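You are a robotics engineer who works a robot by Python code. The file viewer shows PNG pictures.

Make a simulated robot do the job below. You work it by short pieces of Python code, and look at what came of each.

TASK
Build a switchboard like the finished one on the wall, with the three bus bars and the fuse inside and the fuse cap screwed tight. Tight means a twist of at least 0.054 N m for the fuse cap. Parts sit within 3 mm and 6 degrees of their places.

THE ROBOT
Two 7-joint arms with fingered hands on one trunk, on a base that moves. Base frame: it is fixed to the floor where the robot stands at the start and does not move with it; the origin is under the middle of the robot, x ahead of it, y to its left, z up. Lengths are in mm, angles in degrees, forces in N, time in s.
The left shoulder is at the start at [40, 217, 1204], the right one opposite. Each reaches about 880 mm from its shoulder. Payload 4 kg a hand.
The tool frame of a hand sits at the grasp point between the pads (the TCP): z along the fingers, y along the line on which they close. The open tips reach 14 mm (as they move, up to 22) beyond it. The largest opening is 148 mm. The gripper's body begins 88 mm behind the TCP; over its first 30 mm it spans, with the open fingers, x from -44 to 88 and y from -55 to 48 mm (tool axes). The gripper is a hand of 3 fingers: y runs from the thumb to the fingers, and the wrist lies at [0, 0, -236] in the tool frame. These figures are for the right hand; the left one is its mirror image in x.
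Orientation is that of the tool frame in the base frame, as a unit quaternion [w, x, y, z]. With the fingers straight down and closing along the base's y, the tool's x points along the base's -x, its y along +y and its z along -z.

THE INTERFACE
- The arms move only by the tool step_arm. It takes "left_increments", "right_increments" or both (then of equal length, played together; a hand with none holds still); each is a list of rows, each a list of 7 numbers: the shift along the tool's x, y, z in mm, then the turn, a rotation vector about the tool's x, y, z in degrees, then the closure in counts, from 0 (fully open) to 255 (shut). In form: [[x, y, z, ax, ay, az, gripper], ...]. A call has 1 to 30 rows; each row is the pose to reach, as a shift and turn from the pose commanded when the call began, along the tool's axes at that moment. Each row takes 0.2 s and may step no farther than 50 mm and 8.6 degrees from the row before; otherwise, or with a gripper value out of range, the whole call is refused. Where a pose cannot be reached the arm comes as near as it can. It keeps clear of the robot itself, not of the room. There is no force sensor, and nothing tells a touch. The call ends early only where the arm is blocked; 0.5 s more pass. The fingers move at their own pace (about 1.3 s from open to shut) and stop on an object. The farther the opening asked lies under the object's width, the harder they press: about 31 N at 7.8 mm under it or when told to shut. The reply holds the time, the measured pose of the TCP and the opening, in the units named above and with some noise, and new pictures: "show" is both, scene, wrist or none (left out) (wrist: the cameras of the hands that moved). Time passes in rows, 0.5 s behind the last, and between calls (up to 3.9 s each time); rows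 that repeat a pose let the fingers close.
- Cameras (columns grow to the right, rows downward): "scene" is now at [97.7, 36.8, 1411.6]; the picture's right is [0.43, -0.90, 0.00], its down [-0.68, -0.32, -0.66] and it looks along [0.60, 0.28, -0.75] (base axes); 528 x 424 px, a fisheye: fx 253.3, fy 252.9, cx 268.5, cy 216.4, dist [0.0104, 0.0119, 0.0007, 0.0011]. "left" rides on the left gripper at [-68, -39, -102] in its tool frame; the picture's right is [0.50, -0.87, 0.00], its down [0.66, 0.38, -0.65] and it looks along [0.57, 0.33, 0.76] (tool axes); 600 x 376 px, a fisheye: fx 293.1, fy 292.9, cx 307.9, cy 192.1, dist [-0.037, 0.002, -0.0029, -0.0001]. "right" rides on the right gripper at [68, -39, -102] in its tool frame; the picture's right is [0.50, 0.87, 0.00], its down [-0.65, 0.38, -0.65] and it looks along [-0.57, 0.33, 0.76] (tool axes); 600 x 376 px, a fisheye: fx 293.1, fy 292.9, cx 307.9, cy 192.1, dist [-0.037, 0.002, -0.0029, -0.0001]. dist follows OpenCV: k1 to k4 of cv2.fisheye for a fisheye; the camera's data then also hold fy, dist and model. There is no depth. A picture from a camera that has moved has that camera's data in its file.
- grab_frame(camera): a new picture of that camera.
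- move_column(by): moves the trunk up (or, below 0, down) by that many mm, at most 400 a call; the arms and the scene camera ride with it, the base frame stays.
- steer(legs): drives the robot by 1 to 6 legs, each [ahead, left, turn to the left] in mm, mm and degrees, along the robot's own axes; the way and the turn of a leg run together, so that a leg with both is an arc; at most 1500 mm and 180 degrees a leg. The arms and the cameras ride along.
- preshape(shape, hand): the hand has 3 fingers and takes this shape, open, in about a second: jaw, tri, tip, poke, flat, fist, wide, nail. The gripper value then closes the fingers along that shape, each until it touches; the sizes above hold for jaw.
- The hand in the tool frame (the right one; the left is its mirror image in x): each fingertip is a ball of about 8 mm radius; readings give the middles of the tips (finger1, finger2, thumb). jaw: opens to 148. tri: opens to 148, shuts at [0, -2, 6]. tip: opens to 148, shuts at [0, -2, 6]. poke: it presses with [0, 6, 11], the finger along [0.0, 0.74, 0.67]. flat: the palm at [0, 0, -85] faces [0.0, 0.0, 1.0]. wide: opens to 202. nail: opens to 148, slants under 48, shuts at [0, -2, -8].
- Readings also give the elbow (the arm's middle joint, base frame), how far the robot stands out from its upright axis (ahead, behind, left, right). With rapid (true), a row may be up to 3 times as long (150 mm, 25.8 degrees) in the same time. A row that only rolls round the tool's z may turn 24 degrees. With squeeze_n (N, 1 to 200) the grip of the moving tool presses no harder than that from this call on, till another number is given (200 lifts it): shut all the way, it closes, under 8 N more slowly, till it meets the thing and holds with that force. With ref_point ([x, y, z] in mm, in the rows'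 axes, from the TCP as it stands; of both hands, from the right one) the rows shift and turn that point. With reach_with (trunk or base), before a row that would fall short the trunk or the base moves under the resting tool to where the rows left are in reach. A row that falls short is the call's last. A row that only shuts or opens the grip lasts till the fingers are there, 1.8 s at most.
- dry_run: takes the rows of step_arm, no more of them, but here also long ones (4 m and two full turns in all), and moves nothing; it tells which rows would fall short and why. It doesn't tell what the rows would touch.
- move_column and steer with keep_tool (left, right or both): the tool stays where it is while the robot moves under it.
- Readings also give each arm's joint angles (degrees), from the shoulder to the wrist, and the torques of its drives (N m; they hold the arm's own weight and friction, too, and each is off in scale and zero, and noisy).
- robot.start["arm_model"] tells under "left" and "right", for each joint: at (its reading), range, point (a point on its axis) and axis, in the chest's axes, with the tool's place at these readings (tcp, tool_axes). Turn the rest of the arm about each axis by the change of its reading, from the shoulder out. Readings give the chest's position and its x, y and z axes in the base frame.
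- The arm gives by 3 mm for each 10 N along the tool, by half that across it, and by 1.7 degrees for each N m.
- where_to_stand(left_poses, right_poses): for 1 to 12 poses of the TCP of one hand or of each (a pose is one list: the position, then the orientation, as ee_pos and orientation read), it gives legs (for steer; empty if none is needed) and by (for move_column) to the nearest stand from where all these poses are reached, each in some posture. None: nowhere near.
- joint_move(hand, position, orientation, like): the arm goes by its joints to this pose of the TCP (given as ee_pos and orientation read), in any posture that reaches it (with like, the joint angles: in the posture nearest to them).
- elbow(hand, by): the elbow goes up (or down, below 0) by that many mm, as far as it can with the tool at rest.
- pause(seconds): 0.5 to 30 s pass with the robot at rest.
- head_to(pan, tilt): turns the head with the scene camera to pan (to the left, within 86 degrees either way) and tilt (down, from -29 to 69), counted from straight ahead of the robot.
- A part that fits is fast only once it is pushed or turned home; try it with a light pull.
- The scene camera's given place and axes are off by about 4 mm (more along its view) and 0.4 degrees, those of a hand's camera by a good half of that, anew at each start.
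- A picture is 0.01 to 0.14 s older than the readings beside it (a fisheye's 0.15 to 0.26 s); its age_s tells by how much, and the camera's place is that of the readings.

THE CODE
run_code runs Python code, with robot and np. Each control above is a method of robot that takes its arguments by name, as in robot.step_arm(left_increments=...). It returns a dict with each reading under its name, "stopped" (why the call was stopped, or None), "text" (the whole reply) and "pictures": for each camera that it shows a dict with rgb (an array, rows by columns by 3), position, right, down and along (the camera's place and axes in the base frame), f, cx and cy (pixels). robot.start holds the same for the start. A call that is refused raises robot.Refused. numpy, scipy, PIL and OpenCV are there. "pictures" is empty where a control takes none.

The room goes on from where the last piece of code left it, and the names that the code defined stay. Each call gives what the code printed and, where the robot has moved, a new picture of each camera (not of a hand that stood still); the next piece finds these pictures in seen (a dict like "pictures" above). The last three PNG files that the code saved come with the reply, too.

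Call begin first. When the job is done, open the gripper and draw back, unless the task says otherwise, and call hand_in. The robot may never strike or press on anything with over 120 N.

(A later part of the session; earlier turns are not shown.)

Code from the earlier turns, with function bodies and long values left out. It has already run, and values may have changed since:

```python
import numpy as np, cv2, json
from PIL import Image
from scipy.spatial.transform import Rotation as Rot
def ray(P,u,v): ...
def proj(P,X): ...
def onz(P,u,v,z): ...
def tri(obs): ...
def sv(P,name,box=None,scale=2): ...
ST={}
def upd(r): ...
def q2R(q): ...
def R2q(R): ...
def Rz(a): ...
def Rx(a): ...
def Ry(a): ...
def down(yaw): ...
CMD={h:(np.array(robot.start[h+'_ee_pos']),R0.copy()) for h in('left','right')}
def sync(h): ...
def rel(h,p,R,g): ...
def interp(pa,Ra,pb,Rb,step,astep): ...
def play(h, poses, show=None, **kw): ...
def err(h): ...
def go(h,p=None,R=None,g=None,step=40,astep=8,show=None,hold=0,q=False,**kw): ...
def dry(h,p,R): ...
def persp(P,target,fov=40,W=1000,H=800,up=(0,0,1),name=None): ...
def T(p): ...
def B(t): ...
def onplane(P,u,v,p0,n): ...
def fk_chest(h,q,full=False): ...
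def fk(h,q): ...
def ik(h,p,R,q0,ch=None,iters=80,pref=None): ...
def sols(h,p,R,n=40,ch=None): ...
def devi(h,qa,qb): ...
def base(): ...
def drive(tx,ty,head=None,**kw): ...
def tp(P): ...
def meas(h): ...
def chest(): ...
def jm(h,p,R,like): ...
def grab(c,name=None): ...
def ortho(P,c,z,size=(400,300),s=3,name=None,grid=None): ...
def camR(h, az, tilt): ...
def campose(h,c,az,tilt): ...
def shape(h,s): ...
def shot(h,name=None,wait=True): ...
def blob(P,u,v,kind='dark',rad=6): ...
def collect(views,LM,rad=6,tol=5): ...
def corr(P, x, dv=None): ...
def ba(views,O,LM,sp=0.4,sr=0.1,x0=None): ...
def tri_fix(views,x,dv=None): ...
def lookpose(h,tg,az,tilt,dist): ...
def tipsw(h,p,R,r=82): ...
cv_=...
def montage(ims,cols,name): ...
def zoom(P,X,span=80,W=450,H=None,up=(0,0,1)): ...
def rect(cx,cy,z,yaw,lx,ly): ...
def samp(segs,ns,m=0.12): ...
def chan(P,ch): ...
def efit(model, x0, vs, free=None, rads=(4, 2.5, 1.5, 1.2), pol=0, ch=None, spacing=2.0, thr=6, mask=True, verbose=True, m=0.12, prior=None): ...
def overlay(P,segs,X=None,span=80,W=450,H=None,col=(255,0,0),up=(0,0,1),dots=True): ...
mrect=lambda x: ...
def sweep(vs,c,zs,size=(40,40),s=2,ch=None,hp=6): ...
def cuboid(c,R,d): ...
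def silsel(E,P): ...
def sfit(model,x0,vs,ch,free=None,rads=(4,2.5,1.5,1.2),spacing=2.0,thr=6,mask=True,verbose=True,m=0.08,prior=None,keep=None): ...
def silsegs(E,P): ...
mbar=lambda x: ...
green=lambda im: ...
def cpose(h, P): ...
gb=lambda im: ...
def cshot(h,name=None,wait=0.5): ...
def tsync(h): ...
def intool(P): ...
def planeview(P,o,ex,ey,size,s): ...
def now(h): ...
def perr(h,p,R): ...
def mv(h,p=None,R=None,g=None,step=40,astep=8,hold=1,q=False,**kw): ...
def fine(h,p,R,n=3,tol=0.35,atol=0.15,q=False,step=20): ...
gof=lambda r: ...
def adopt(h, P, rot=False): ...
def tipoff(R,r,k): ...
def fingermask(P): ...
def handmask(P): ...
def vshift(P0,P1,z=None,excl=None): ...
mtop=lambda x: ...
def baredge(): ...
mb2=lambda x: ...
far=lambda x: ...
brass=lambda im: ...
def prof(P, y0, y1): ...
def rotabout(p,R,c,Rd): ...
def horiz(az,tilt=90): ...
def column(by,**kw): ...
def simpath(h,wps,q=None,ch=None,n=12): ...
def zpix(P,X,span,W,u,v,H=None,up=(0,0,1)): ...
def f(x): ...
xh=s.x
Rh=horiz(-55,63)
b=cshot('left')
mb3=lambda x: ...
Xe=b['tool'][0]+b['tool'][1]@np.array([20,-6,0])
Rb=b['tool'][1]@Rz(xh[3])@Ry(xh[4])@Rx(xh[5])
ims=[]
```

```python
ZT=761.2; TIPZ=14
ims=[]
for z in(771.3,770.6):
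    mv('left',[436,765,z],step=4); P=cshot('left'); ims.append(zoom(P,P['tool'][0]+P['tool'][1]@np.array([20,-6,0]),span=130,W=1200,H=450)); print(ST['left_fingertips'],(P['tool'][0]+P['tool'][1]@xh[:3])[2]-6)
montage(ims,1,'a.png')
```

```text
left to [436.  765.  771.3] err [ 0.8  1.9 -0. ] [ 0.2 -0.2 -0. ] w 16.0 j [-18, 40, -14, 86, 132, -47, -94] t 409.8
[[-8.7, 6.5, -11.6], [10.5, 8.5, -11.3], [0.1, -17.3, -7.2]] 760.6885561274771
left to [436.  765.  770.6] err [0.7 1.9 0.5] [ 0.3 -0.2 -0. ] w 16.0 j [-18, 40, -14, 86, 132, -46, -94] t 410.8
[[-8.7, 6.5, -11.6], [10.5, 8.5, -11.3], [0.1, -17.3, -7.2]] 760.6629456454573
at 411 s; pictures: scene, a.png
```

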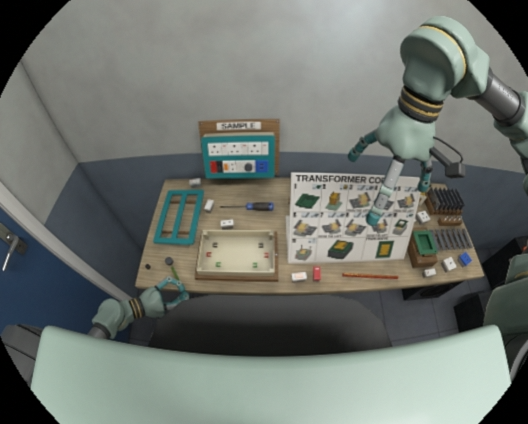

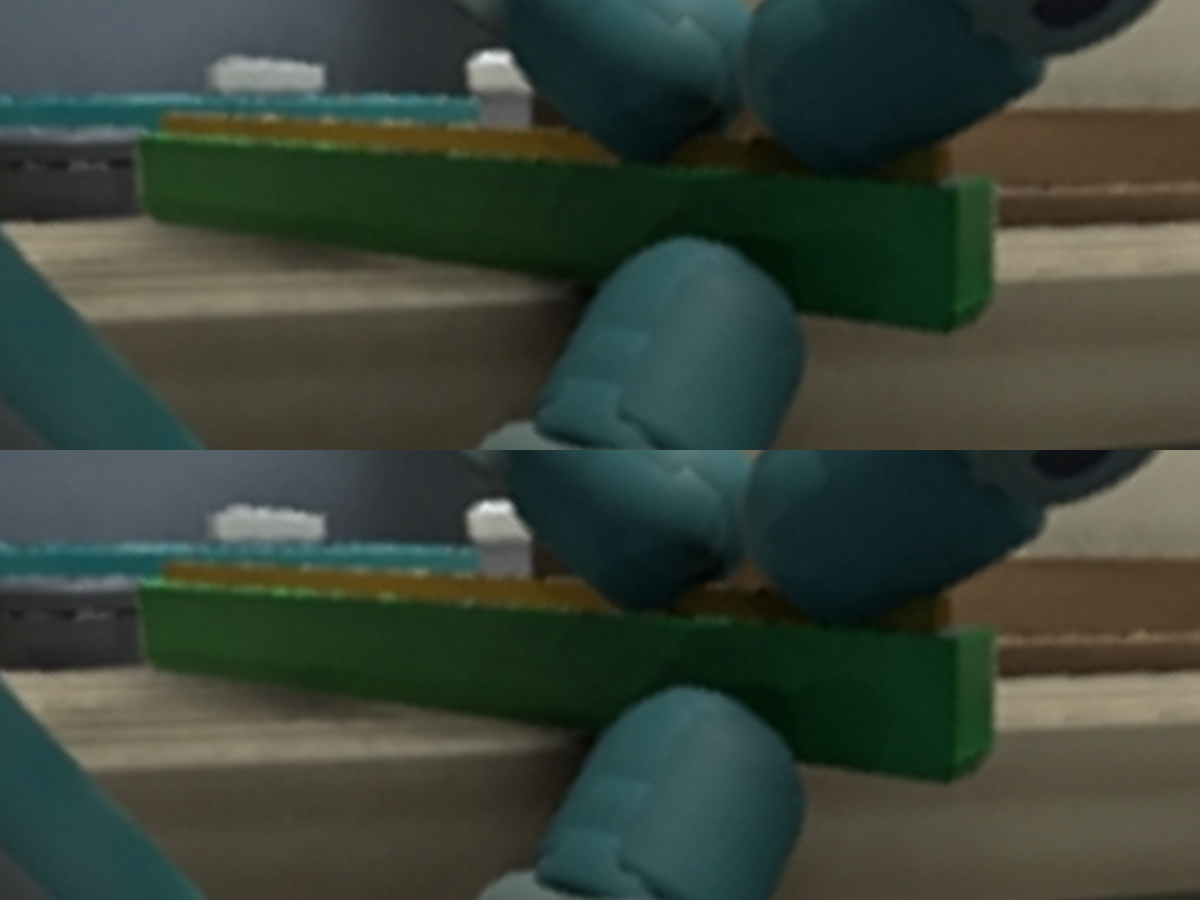

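```python
p,R=CMD['left']; p=p+[0,0,0.4]
play('left',[(p,R,g) for g in(238,232,226,220,214,208,200,190,190)]); a=cshot('left'); print(ST['left_fingertips'])
Image.fromarray(zoom(a,a['tool'][0]+a['tool'][1]@np.array([20,-6,0]),span=150,W=1200,H=600)).save('a.png')
```

```text
[[-23.3, 12.7, -7.8], [22.9, 13.1, -8.2], [-0.6, -26.8, -8.4]]
at 415 s; pictures: scene, left, a.png
```

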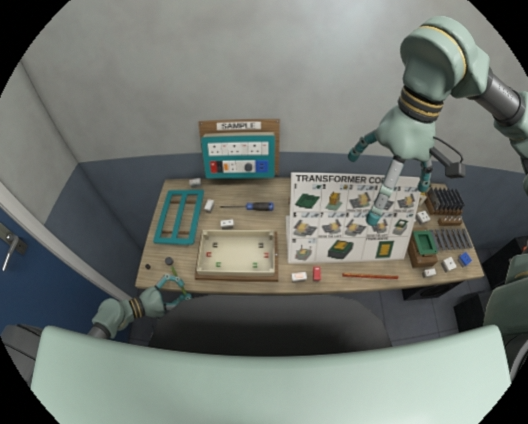

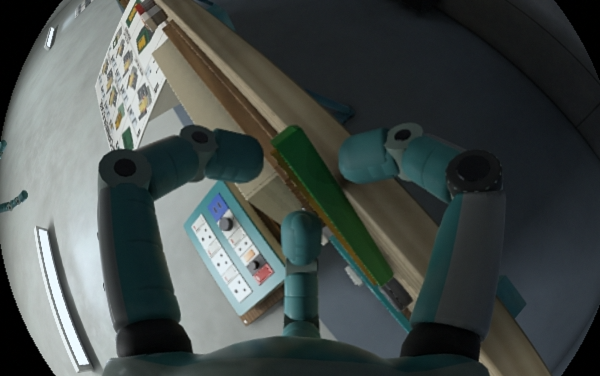

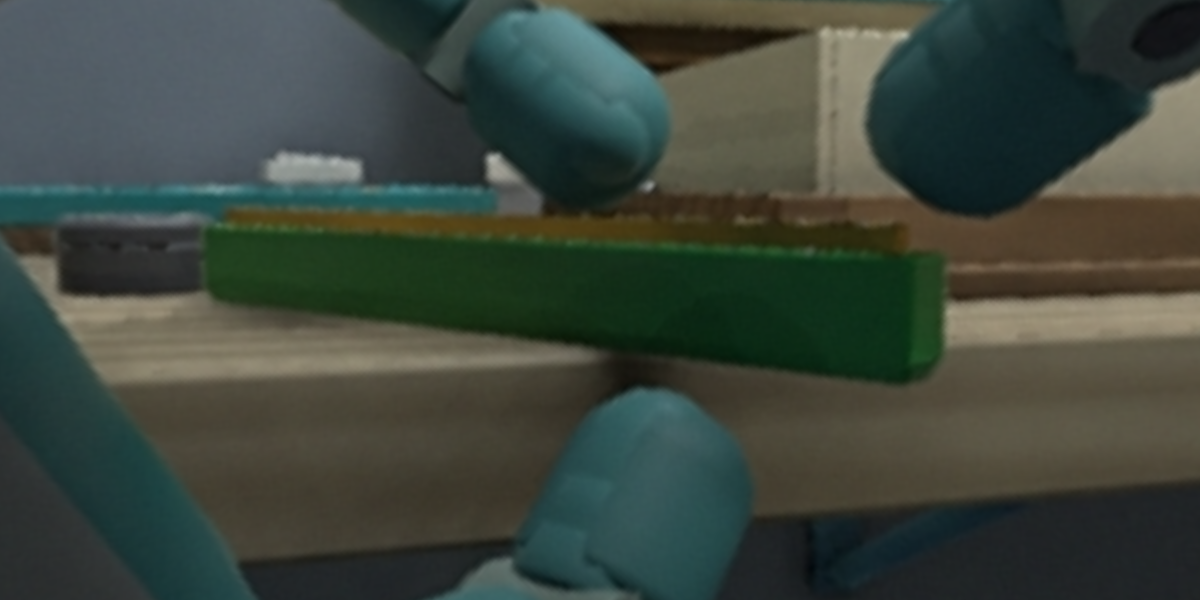

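```python
u=Rh[:,2].copy(); u[2]=0; u/=np.linalg.norm(u)
mv('left',CMD['left'][0]-45*u+[0,0,2],step=8)
mv('left',CMD['left'][0]+[0,0,80],step=20)
mv('left',[460,795,850],down(-146.6),astep=6)
shape('left','jaw'); mv('left',g=gof(24),q=True)
A1=cshot('left')
BAR=dict(w=8,h=12.5)
mbar=lambda x: cuboid([x[0],x[1],x[2]+x[6]/2],Rz(x[3]),x[4:7])
x=sfit(mbar,[467,795,ZT+1,33.4-90,8,127,11.5],[A1],gb,rads=(6,4,2.5,1.5),free=[0,1,3]); xg4=x
Image.fromarray(overlay(A1,silsegs(mbar(x),A1),span=170,W=800)).save('a.png')
```

```text
left to [410.2 801.9 773. ] err [ 1.5  3.4 -2. ] [ 0.2 -0.1  0.1] w 36.2 j [-22, 42, -9, 83, 140, -52, -99] t 416.5
left to [410.2 801.9 853. ] err [0.2 2.6 0.5] [0.3 0.1 0.1] w 36.2 j [-32, 53, -6, 102, 138, -41, -91] t 417.7
left to [460. 795. 850.] err [0.1 0.3 0.7] [ 0.1 -0.   0. ] w 36.2 j [28, 54, -55, 117, 86, -106, 31] t 420.3
sfit [467.12, 791.5, 762.2, -55.46, 8.0, 127.0, 11.5] n [(83, 98)] med 0.34
at 424 s; pictures: scene, left, a.png
```

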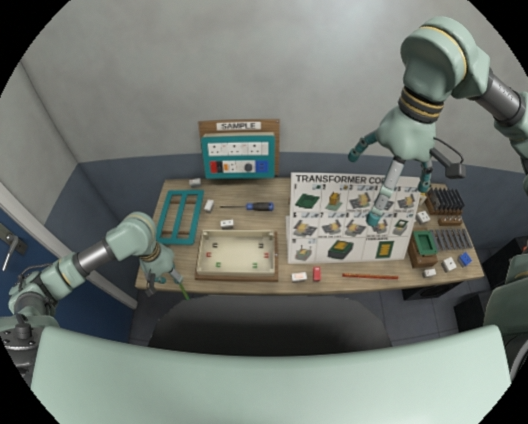

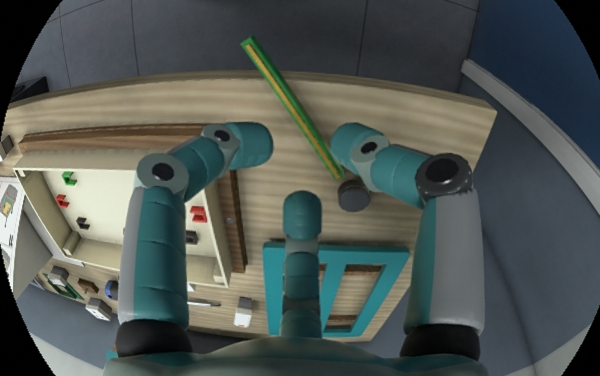

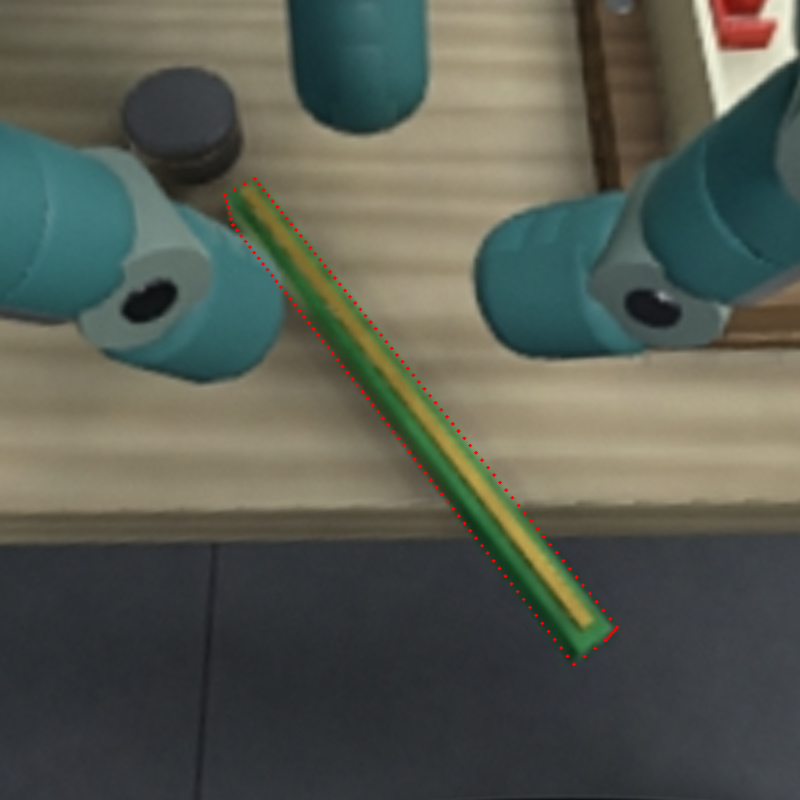

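```python
def barpose(x,h,c=-4,flip=False):
    R=down(x[3]-90+(180 if flip else 0)); return np.array([x[0],x[1],0])-R@np.array([0,c,0]),R
adopt('left',A1)
p,R=barpose(xg4,'left'); mv('left',p+[0,0,800],R,step=20)
A1=cshot('left'); x=sfit(mbar,xg4,[A1],gb,rads=(4,2.5,1.5),free=[0,1,3]); print(A1['tool'][0]-CMD['left'][0])
assert np.hypot(*(x-xg4)[:2])<4
adopt('left',A1); p,R=barpose(x,'left'); mv('left',p+[0,0,785],R,step=8)
mv('left',p+[0,0,775.8],step=4)
A1=cshot('left'); x=sfit(mbar,x,[A1],gb,rads=(4,2.5,1.5),free=[0,1,3]); print(A1['tool'][1].T@(np.array([x[0],x[1],ZT])-A1['tool'][0]))
Image.fromarray(overlay(A1,silsegs(mbar(x),A1),span=170,W=800)).save('a.png')
```

```text
left to [469.4 788.2 800. ] err [ 0.6 -0.3 -0.5] [ 0.   0.3 -0.1] w 31.3 j [24, 48, -54, 108, 79, -101, 24] t 425.5
sfit [466.86, 792.17, 762.2, -55.55, 8.0, 127.0, 11.5] n [(84, 98)] med 0.32
[ 0.4  0.  -0.7]
left to [469.1 788.9 785. ] err [ 0.5  1.1 -0.6] [-0.   0.2  0.1] w 31.3 j [23, 48, -54, 106, 76, -99, 22] t 426.8
left to [469.1 788.9 775.8] err [-1.8  2.1  0.7] [ 0.   0.2 -0.1] w 31.3 j [22, 47, -54, 104, 75, -97, 21] t 427.7
sfit [465.7, 793.33, 762.2, -55.6, 8.0, 127.0, 11.5] n [(80, 98)] med 0.33
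[ 0.1 -2.9 15.3]
at 428 s; pictures: scene, left, a.png
```

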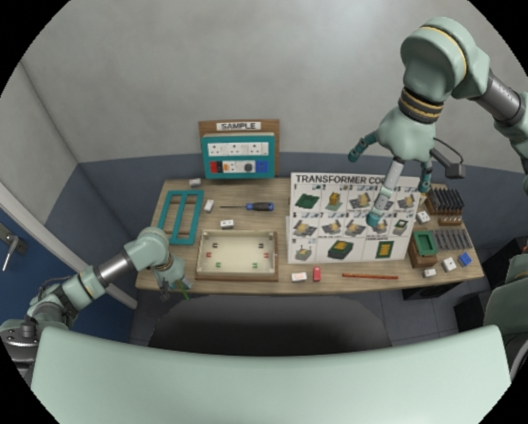

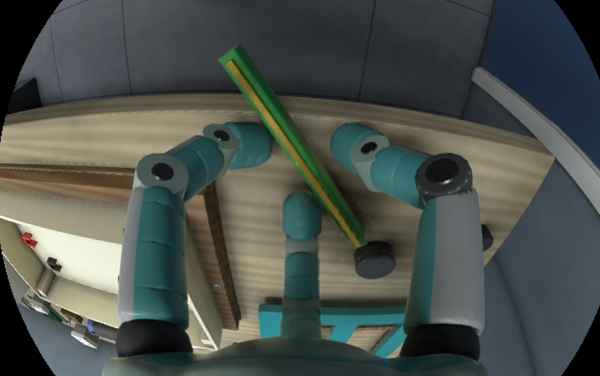

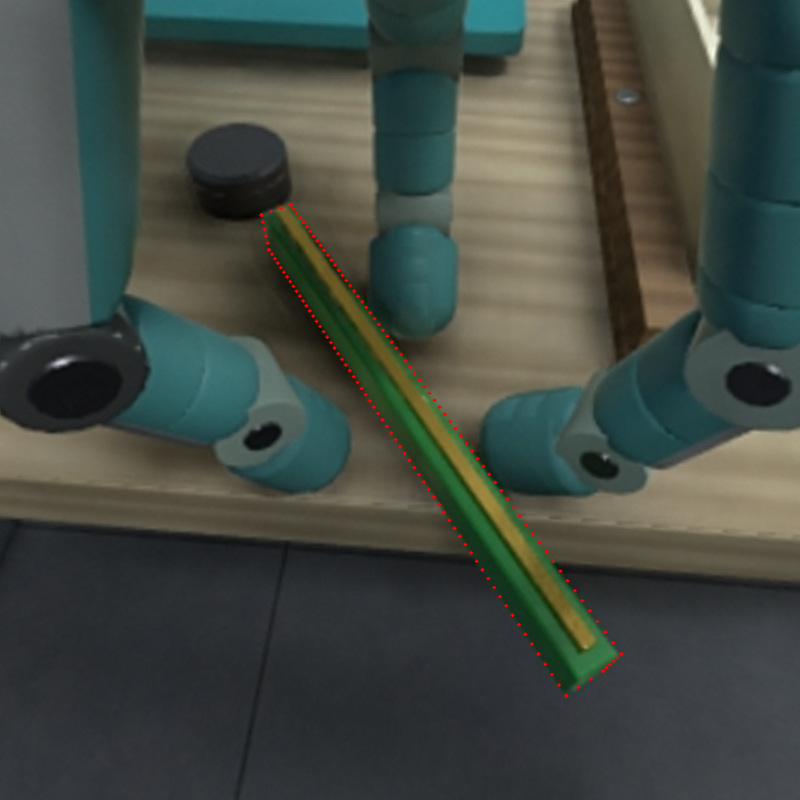

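```python
p,R=CMD['left']; p=p+R@np.array([0,1.1,0.3])
mv('left',p,q=True)
play('left',[(p,R,g) for g in(208,215,222,229,236,236,236)],squeeze_n=15); print(ST['left_fingertips'])
mv('left',p+[0,0,30],step=6); print(ST['left_fingertips'])
b=cshot('left'); Q=intool(b); Q['hm']=handmask(b)
mb4=lambda x: cuboid(x[:3],Rz(x[3])@Ry(x[4])@Rx(x[5]),[x[6],8,11.5])
xh=sfit(mb4,[0,-4,7.5,0,0,0,127],[Q],gb,rads=(4,2.5,1.5),free=[0,1,2,3,4],prior=[.02,.02,.5,.02,.1,1,1])
def ovt(b,segs,X,**kw): return overlay(b,[(b['tool'][0]+b['tool'][1]@e[0],b['tool'][0]+b['tool'][1]@e[1]) for e in segs],X=b['tool'][0]+b['tool'][1]@np.array(X,float),**kw)
Image.fromarray(ovt(b,silsegs(mb4(xh),Q),[0,-4,7],span=170,W=900)).save('a.png')
```

```text
[[-5.7, 5.1, 2.7], [6.3, 4.6, 2.3], [-0.2, -12.6, 4.0]]
left to [469.7 788.  805.5] err [1.4 0.4 0.4] [0.  0.1 0. ] w 16.2 j [25, 49, -54, 109, 80, -102, 25] t 432.5
[[-5.7, 5.1, 2.7], [6.3, 4.6, 2.3], [-0.2, -12.6, 4.0]]
sfit [0.08, -1.77, 13.34, -2.0, 5.55, 0.0, 127.0] n [(61, 98)] med 0.29
at 433 s; pictures: scene, left, a.png
```

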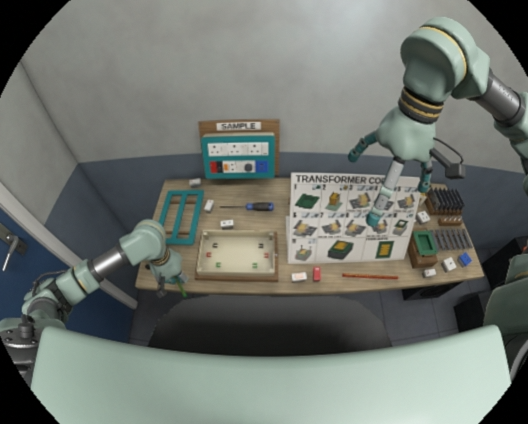

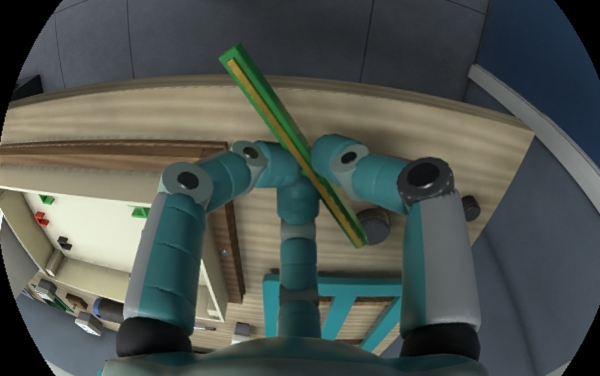

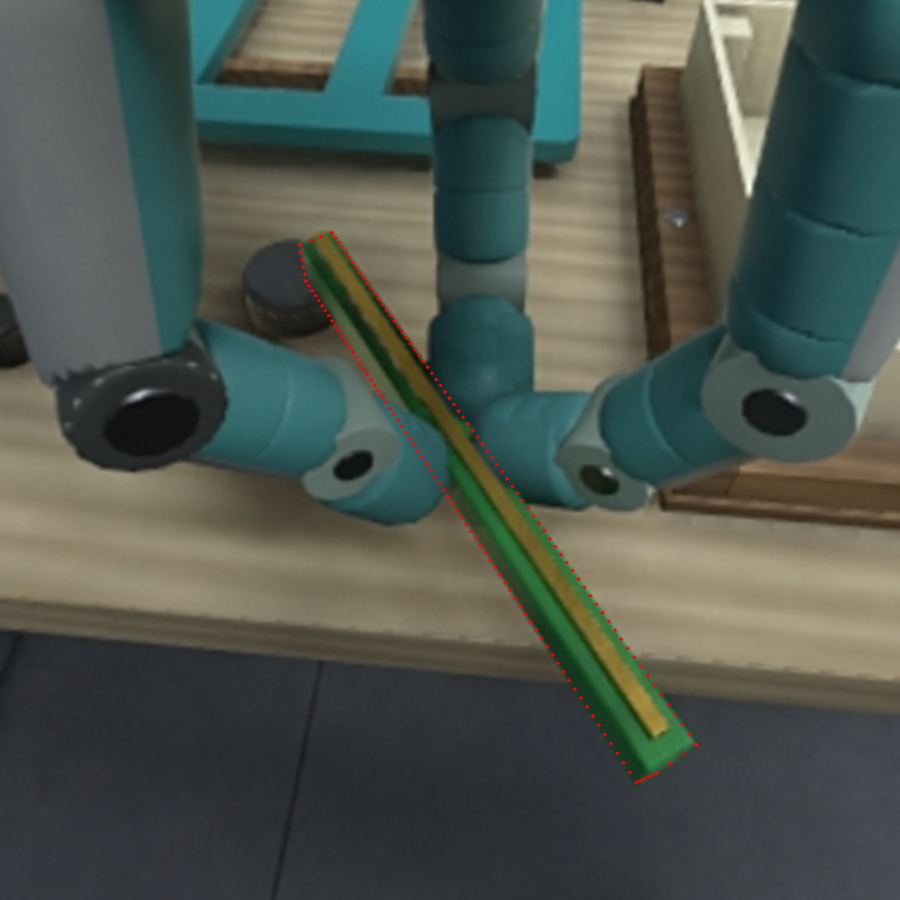

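```python
xh=sfit(mb4,[0,-4,8,0,0,0,127],[Q],gb,rads=(4,2.5,1.5),free=[0,1,3])
BOX=np.array([570.5,608.1,806.1,-0.25])
def boxpt(dx,dy,z): v=Rz(BOX[3])@np.array([dx,dy,0.]); return np.array([BOX[0]+v[0],BOX[1]+v[1],z])
def boxfix(P,verbose=True):
    # offset of this picture's frame from the reference, from the rim
    x=efit(mrect,[*BOX,149.75,240.08],[P],pol=1,rads=(6,4,2.5,1.5),spacing=4,free=[0,1,2,3],verbose=verbose); return x[:4]-BOX
mv('left',CMD['left'][0]+[0,0,50],step=15)
Rb=down(-270+BOX[3]-xh[3]*-1)
tgt=boxpt(-36,0,0)
mv('left',tgt-Rb@np.array([xh[0],xh[1],0])+[0,0,855],Rb,step=20,astep=7)
mv('left',tgt-Rb@np.array([xh[0],xh[1],0])+[0,0,805],Rb,step=12)
b=cshot('left'); print(boxfix(b),b['tool'][0]-CMD['left'][0],ST['left_fingertips'])
Q=intool(b); Q['hm']=handmask(b); xh2=sfit(mb4,xh,[Q],gb,rads=(2.5,1.5),free=[0,1,3])
def clipsegs(row,half): 
    return rect(*boxpt(row,0,772.2),BOX[3],8.6,2*half)
Image.fromarray(overlay(b,clipsegs(-36,64.5),span=200,W=1000)).save('a.png')
```

```text
sfit [-0.28, -3.91, 8.0, 0.14, 0.0, 0.0, 127.0] n [(48, 98)] med 0.22
left to [469.7 788.  855.5] err [0.  2.5 0.4] [ 0. -0. -0.] w 16.1 j [30, 52, -55, 116, 88, -108, 32] t 434.2
left to [530.6 608.  855. ] err [ 0.3 -2.5 -1.1] [0.3 0.1 0. ] w 16.1 j [43, 25, -66, 101, 90, -121, -74] t 438.5
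left to [530.6 608.  805. ] err [-0.  -2.6 -0. ] [0.4 0.2 0.1] w 16.1 j [38, 22, -64, 94, 80, -114, -83] t 439.9
fit [570.33, 607.43, 806.07, -0.25, 149.75, 240.08] n [60] of 154 med 0.07
[-0.2 -0.7 -0.  -0. ] [-0.2 -2.4  0.1] [[-5.7, 5.1, 2.7], [6.3, 4.6, 2.3], [-0.2, -12.6, 4.0]]
sfit [0.29, -3.97, 8.0, -0.07, 0.0, 0.0, 127.0] n [(43, 98)] med 0.31
at 440 s; pictures: scene, left, a.png
```

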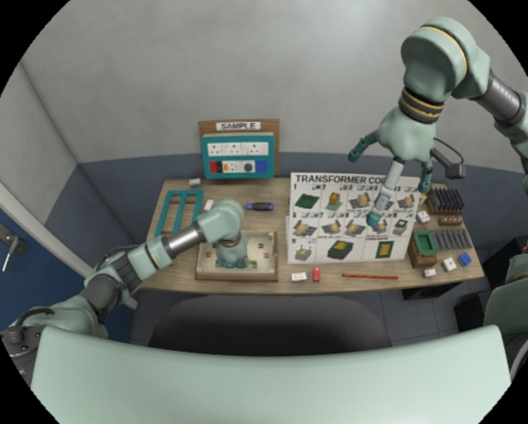

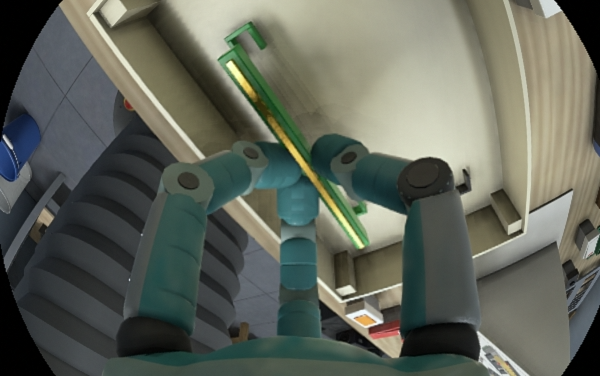

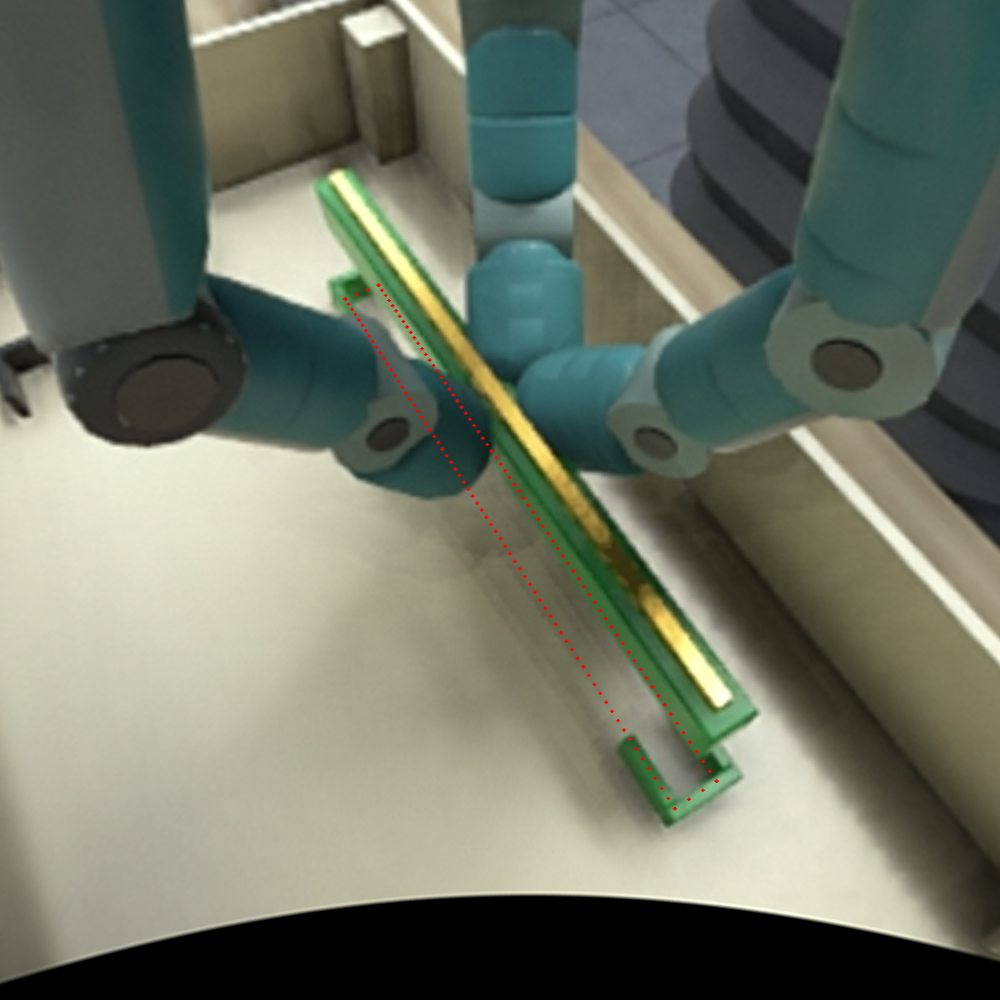

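```python
def locate(h,verbose=True,fixf=None):
    P=cshot(h); d=(fixf or boxfix)(P,False); p=P['tool'][0]-d[:3]; R=Rz(-d[3])@P['tool'][1]
    if verbose: print('locate: true-cmd',p-CMD[h][0],np.degrees(Rot.from_matrix(R@CMD[h][1].T).as_rotvec()),'frame',d)
    Q=dict(P); Q['position']=P['position']-d[:3]; Q['tool']=(p,P['tool'][1])
    return Q,p,R
def relock(h,rot=True,**kw):
    Q,p,R=locate(h,**kw); CMD[h]=(p,R if rot else CMD[h][1]); return Q
relock('left')
Rb=down(-270+BOX[3]); pt=boxpt(-36,0,0)-Rb@np.array([0,-3.95,0])
mv('left',pt+[0,0,789],Rb,step=6)
b=relock('left'); mv('left',pt+[0,0,789],Rb,step=6)
b,_,_=locate('left')
Image.fromarray(overlay(b,clipsegs(-36,64.5),span=200,W=1000)).save('a.png')
```

```text
locate: true-cmd [-0.  -1.6  0.3] [0.4 0.1 0.2] frame [-0.1 -0.7 -0.  -0. ]
left to [530.6 608.3 789. ] err [ 0.6  1.1 -0.5] [-0.1 -0.1 -0.2] w 16.1 j [36, 22, -64, 92, 77, -110, -87] t 442.2
locate: true-cmd [ 0.6  0.7 -0.2] [-0.1 -0.1 -0.2] frame [ 0.  -0.  -0.9  0. ]
left to [530.6 608.3 789. ] err [-0.4 -0.6 -0.6] [-0.1 -0.2 -0.3] w 16.1 j [36, 22, -64, 92, 77, -110, -87] t 443.1
locate: true-cmd [0.5 0.3 0.2] [-0.1 -0.2 -0.2] frame [-0.9 -0.9 -0.6 -0.1]
at 444 s; pictures: scene, left, a.png
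```

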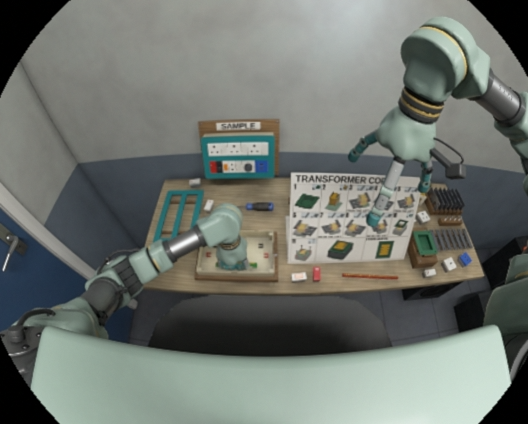

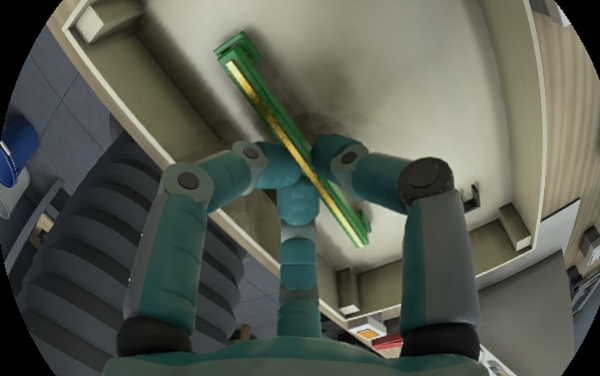

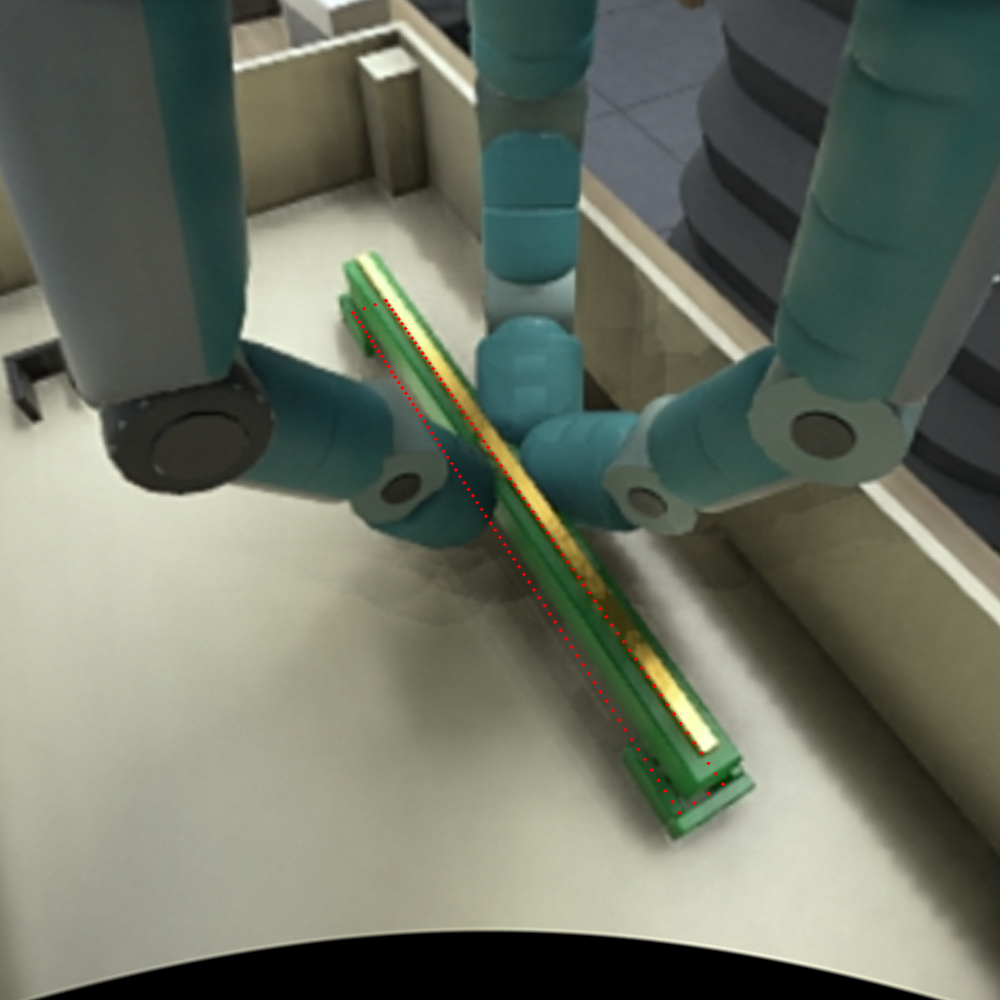

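```python
ims=[]
for z in(784,781,778.5,776.5):
    mv('left',pt+[-0.3,0,z],step=1.5,q=True); b,p,R=locate('left'); print(z,p,ST['left_fingertips'])
    ims.append(zoom(b,boxpt(-36,20,772),span=170,W=600))
montage(ims,2,'a.png')
```

```text
locate: true-cmd [0.2 0.6 0. ] [-0.  -0.2 -0.3] frame [ 0.8 -1.5 -0.7  0.1]
784 [530.4 608.9 784. ] [[-5.7, 5.1, 2.7], [6.3, 4.6, 2.3], [-0.2, -12.6, 4.0]]
locate: true-cmd [0.6 0.4 2.2] [-0.   0.  -0.3] frame [-0.5 -0.4 -0.1  0.1]
781 [530.8 608.7 783.2] [[-6.3, 5.7, 2.1], [6.3, 4.6, 2.3], [-0.2, -12.6, 4.0]]
locate: true-cmd [1.  0.3 4. ] [-0.  -0.1 -0.2] frame [-0.4 -0.9 -0.3  0. ]
778.5 [531.2 608.5 782.5] [[-6.3, 5.7, 2.1], [5.1, 6.3, 1.7], [-0.2, -12.6, 4.0]]
locate: true-cmd [1.  0.4 5.7] [-0.1 -0.2 -0.3] frame [-0.3 -1.  -0.2  0. ]
776.5 [531.2 608.6 782.2] [[-6.3, 5.7, 2.1], [5.1, 6.3, 1.7], [-0.2, -12.6, 4.0]]
at 449 s; pictures: scene, left, a.png
```

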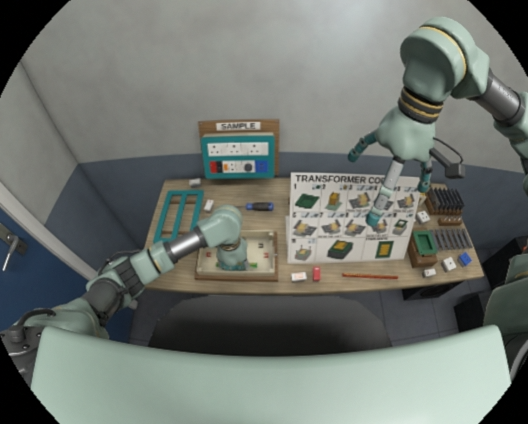

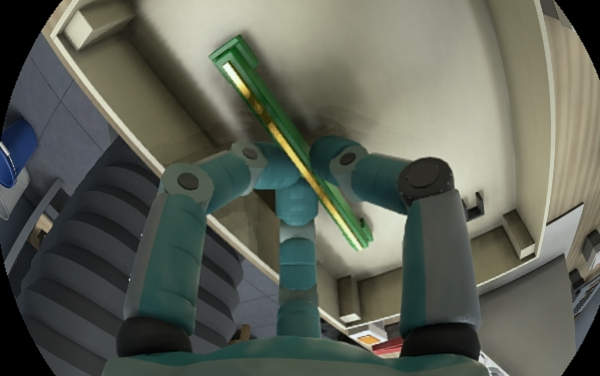

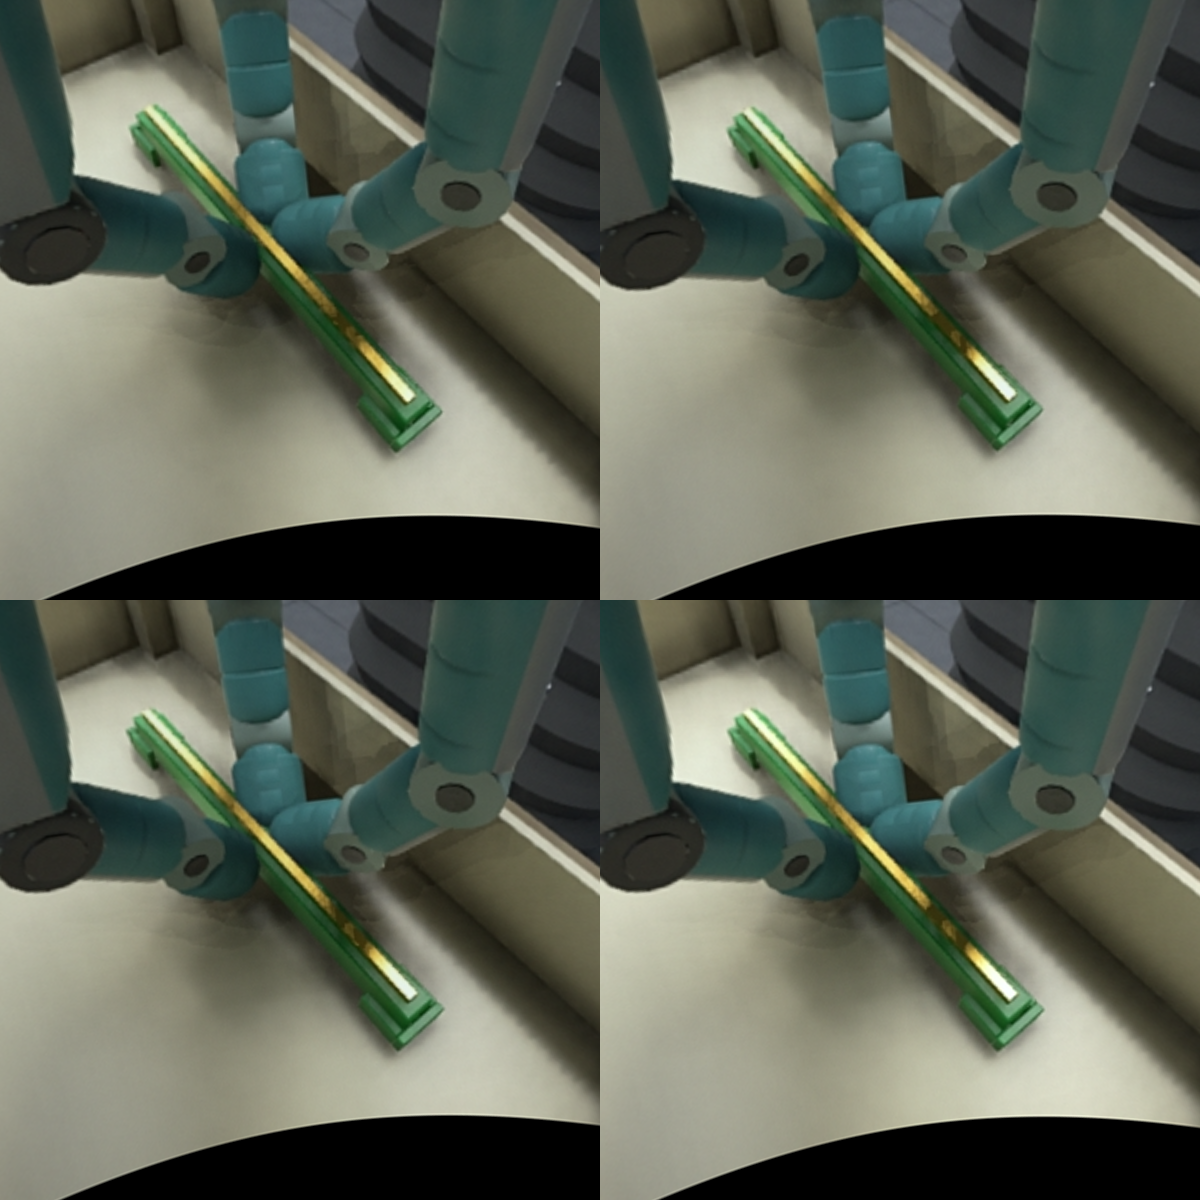

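```python
mv('left',pt+[-0.3,0,781],step=3,q=True)
dark=lambda im:-im.mean(2)
def mclip(x): # two side walls of a clip
    return cuboid([x[0],x[1],(x[2]+x[3])/2],Rz(-0.25),[x[4],x[5],x[3]-x[2]])
vs=[cv_[i] for i in(1,3,4,11,13,14,16,17,6,7)]
x=sfit(mclip,[606.6,686,768,775,15.5,16],vs,dark,rads=(3,2,1.5),spacing=1.5,thr=15)
montage([overlay(P,silsegs(mclip(x),P),span=45,W=350) for P in vs[:8]],4,'a.png')
```

```text
sfit [606.84, 685.78, 769.58, 776.34, 13.72, 14.53] n [(41, 44), (38, 44), (41, 44), (44, 44), (36, 44), (42, 44), (39, 44), (39, 44), (39, 44), (39, 44)] med 0.21
at 450 s; pictures: scene, a.png
```

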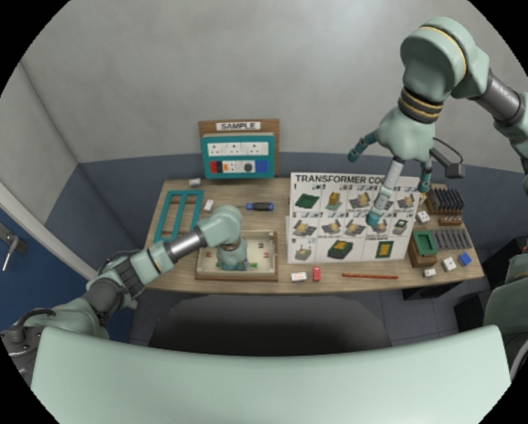

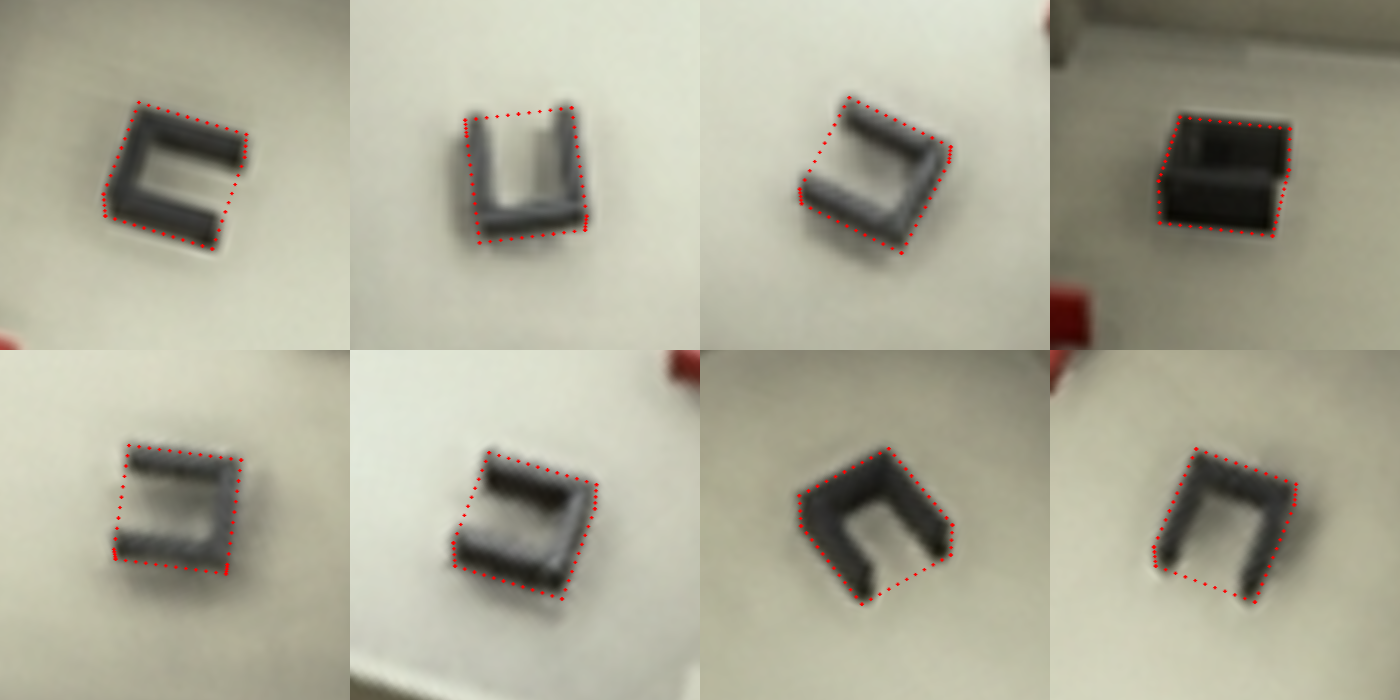

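```python
for z in(783,784,785,786):
    mv('left',pt+[0,0,z],step=1.5,q=True); b,p,R=locate('left',verbose=False); print(z,p,ST['left_fingertips'])
    Q=intool(b); Q['hm']=handmask(b); sfit(mb4,xh,[Q],gb,rads=(2.5,1.5),free=[2])
```

```text
783 [530.9 608.6 783.7] [[-6.3, 5.7, 2.1], [5.9, 5.8, 1.6], [-0.3, -13.3, 5.5]]
sfit [-0.28, -3.91, 6.26, 0.14, 0.0, 0.0, 127.0] n [(61, 98)] med 0.56
784 [531.  608.7 783.7] [[-6.3, 5.7, 2.1], [5.9, 5.8, 1.6], [-0.3, -13.3, 5.5]]
sfit [-0.28, -3.91, 6.16, 0.14, 0.0, 0.0, 127.0] n [(61, 98)] med 0.48
785 [530.9 608.9 783.9] [[-6.3, 5.7, 2.1], [5.9, 5.8, 1.6], [-0.3, -13.3, 5.5]]
sfit [-0.28, -3.91, 6.5, 0.14, 0.0, 0.0, 127.0] n [(60, 98)] med 0.61
786 [531.2 607.6 784.5] [[-6.3, 5.7, 2.1], [5.6, 5.7, 3.5], [-0.3, -13.3, 5.5]]
sfit [-0.28, -3.91, 7.09, 0.14, 0.0, 0.0, 127.0] n [(59, 98)] med 0.46
at 455 s; pictures: scene
```

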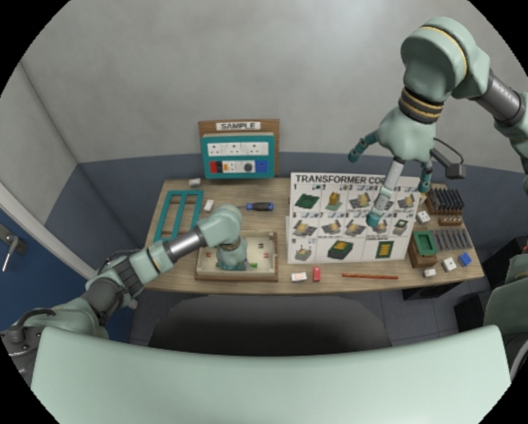

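```python
mv('left',pt+[0,0,783],q=True)
mv('left',g=gof(19),hold=3,q=True); print(ST['left_fingertips'])
mv('left',pt+[0,0,850],step=10)
mv('left',[590,650,860],down(-240),g=0); A1,_,_=locate('left')
mv('left',[520,640,860],down(-150)); A2,_,_=locate('left')
mv('left',[600,620,860],down(-310)); A3,_,_=locate('left')
yel=lambda im:(im[...,0]-im[...,2])/(im.sum(2)+30)*400
x=sfit(mbar,[534.5,608.2,781,-0.25,3,120,2.5],[A1,A2,A3],yel,rads=(3,2.5,1.5),free=[0,1,2,3,4,5]); 
x0=sfit(mbar,[704.4,532.2,773,2,3,120,2.5],[cv_[i] for i in(0,1,2,3,5,6,8,13,14,16,17)],yel,rads=(3,2.5,1.5),free=[0,1,2,3,4,5]); print(x[2]-x0[2])
montage([overlay(P,silsegs(mbar(x),P),span=170,W=470) for P in(A1,A2,A3)],3,'a.png')
```

```text
[[-9.1, 8.7, 1.2], [7.5, 8.2, 2.6], [-0.2, -17.9, 4.4]]
left to [530.6 608.3 850. ] err [-0.3  0.1  0.1] [ 0.1  0.  -0.2] w 21.6 j [42, 25, -65, 101, 89, -120, -75] t 458.7
left to [590. 650. 860.] err [ 0.7 -0.5 -0.1] [-0.1  0.2  0.1] w 147.3 j [45, 26, -59, 91, 90, -118, -58] t 460.1
locate: true-cmd [ 0.7  0.2 -0.3] [-0.   0.2  0.1] frame [-0.1 -0.9  0.  -0.1]
left to [520. 640. 860.] err [-0.9  1.9 -0.7] [-0.2 -0.1  0.2] w 147.4 j [42, 30, -64, 106, 91, -120, 45] t 463.6
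locate: true-cmd [ 0.5  1.7 -0.6] [-0.2 -0.1 -0. ] frame [-1.3 -0.2 -0.3  0.1]
left to [600. 620. 860.] err [ 1.4  0.4 -1. ] [ 0. -0.  0.] w 147.4 j [47, 21, -61, 86, 89, -117, -128] t 468.6
locate: true-cmd [ 1.4  0.1 -0.9] [ 0.1 -0.1  0.1] frame [-1.6 -0.5 -0.5  0.1]
sfit [534.63, 608.8, 782.94, -0.23, 3.84, 121.07, 2.5] n [(70, 96), (96, 96), (89, 96)] med 0.15
sfit [704.15, 532.58, 773.38, 2.09, 3.83, 120.24, 2.5] n [(96, 96), (96, 96), (96, 96), (95, 96), (95, 96), (96, 96), (92, 96), (96, 96), (94, 96), (80, 96), (71, 96)] med 0.18
9.559398509187304
at 469 s; pictures: scene, left, a.png
```

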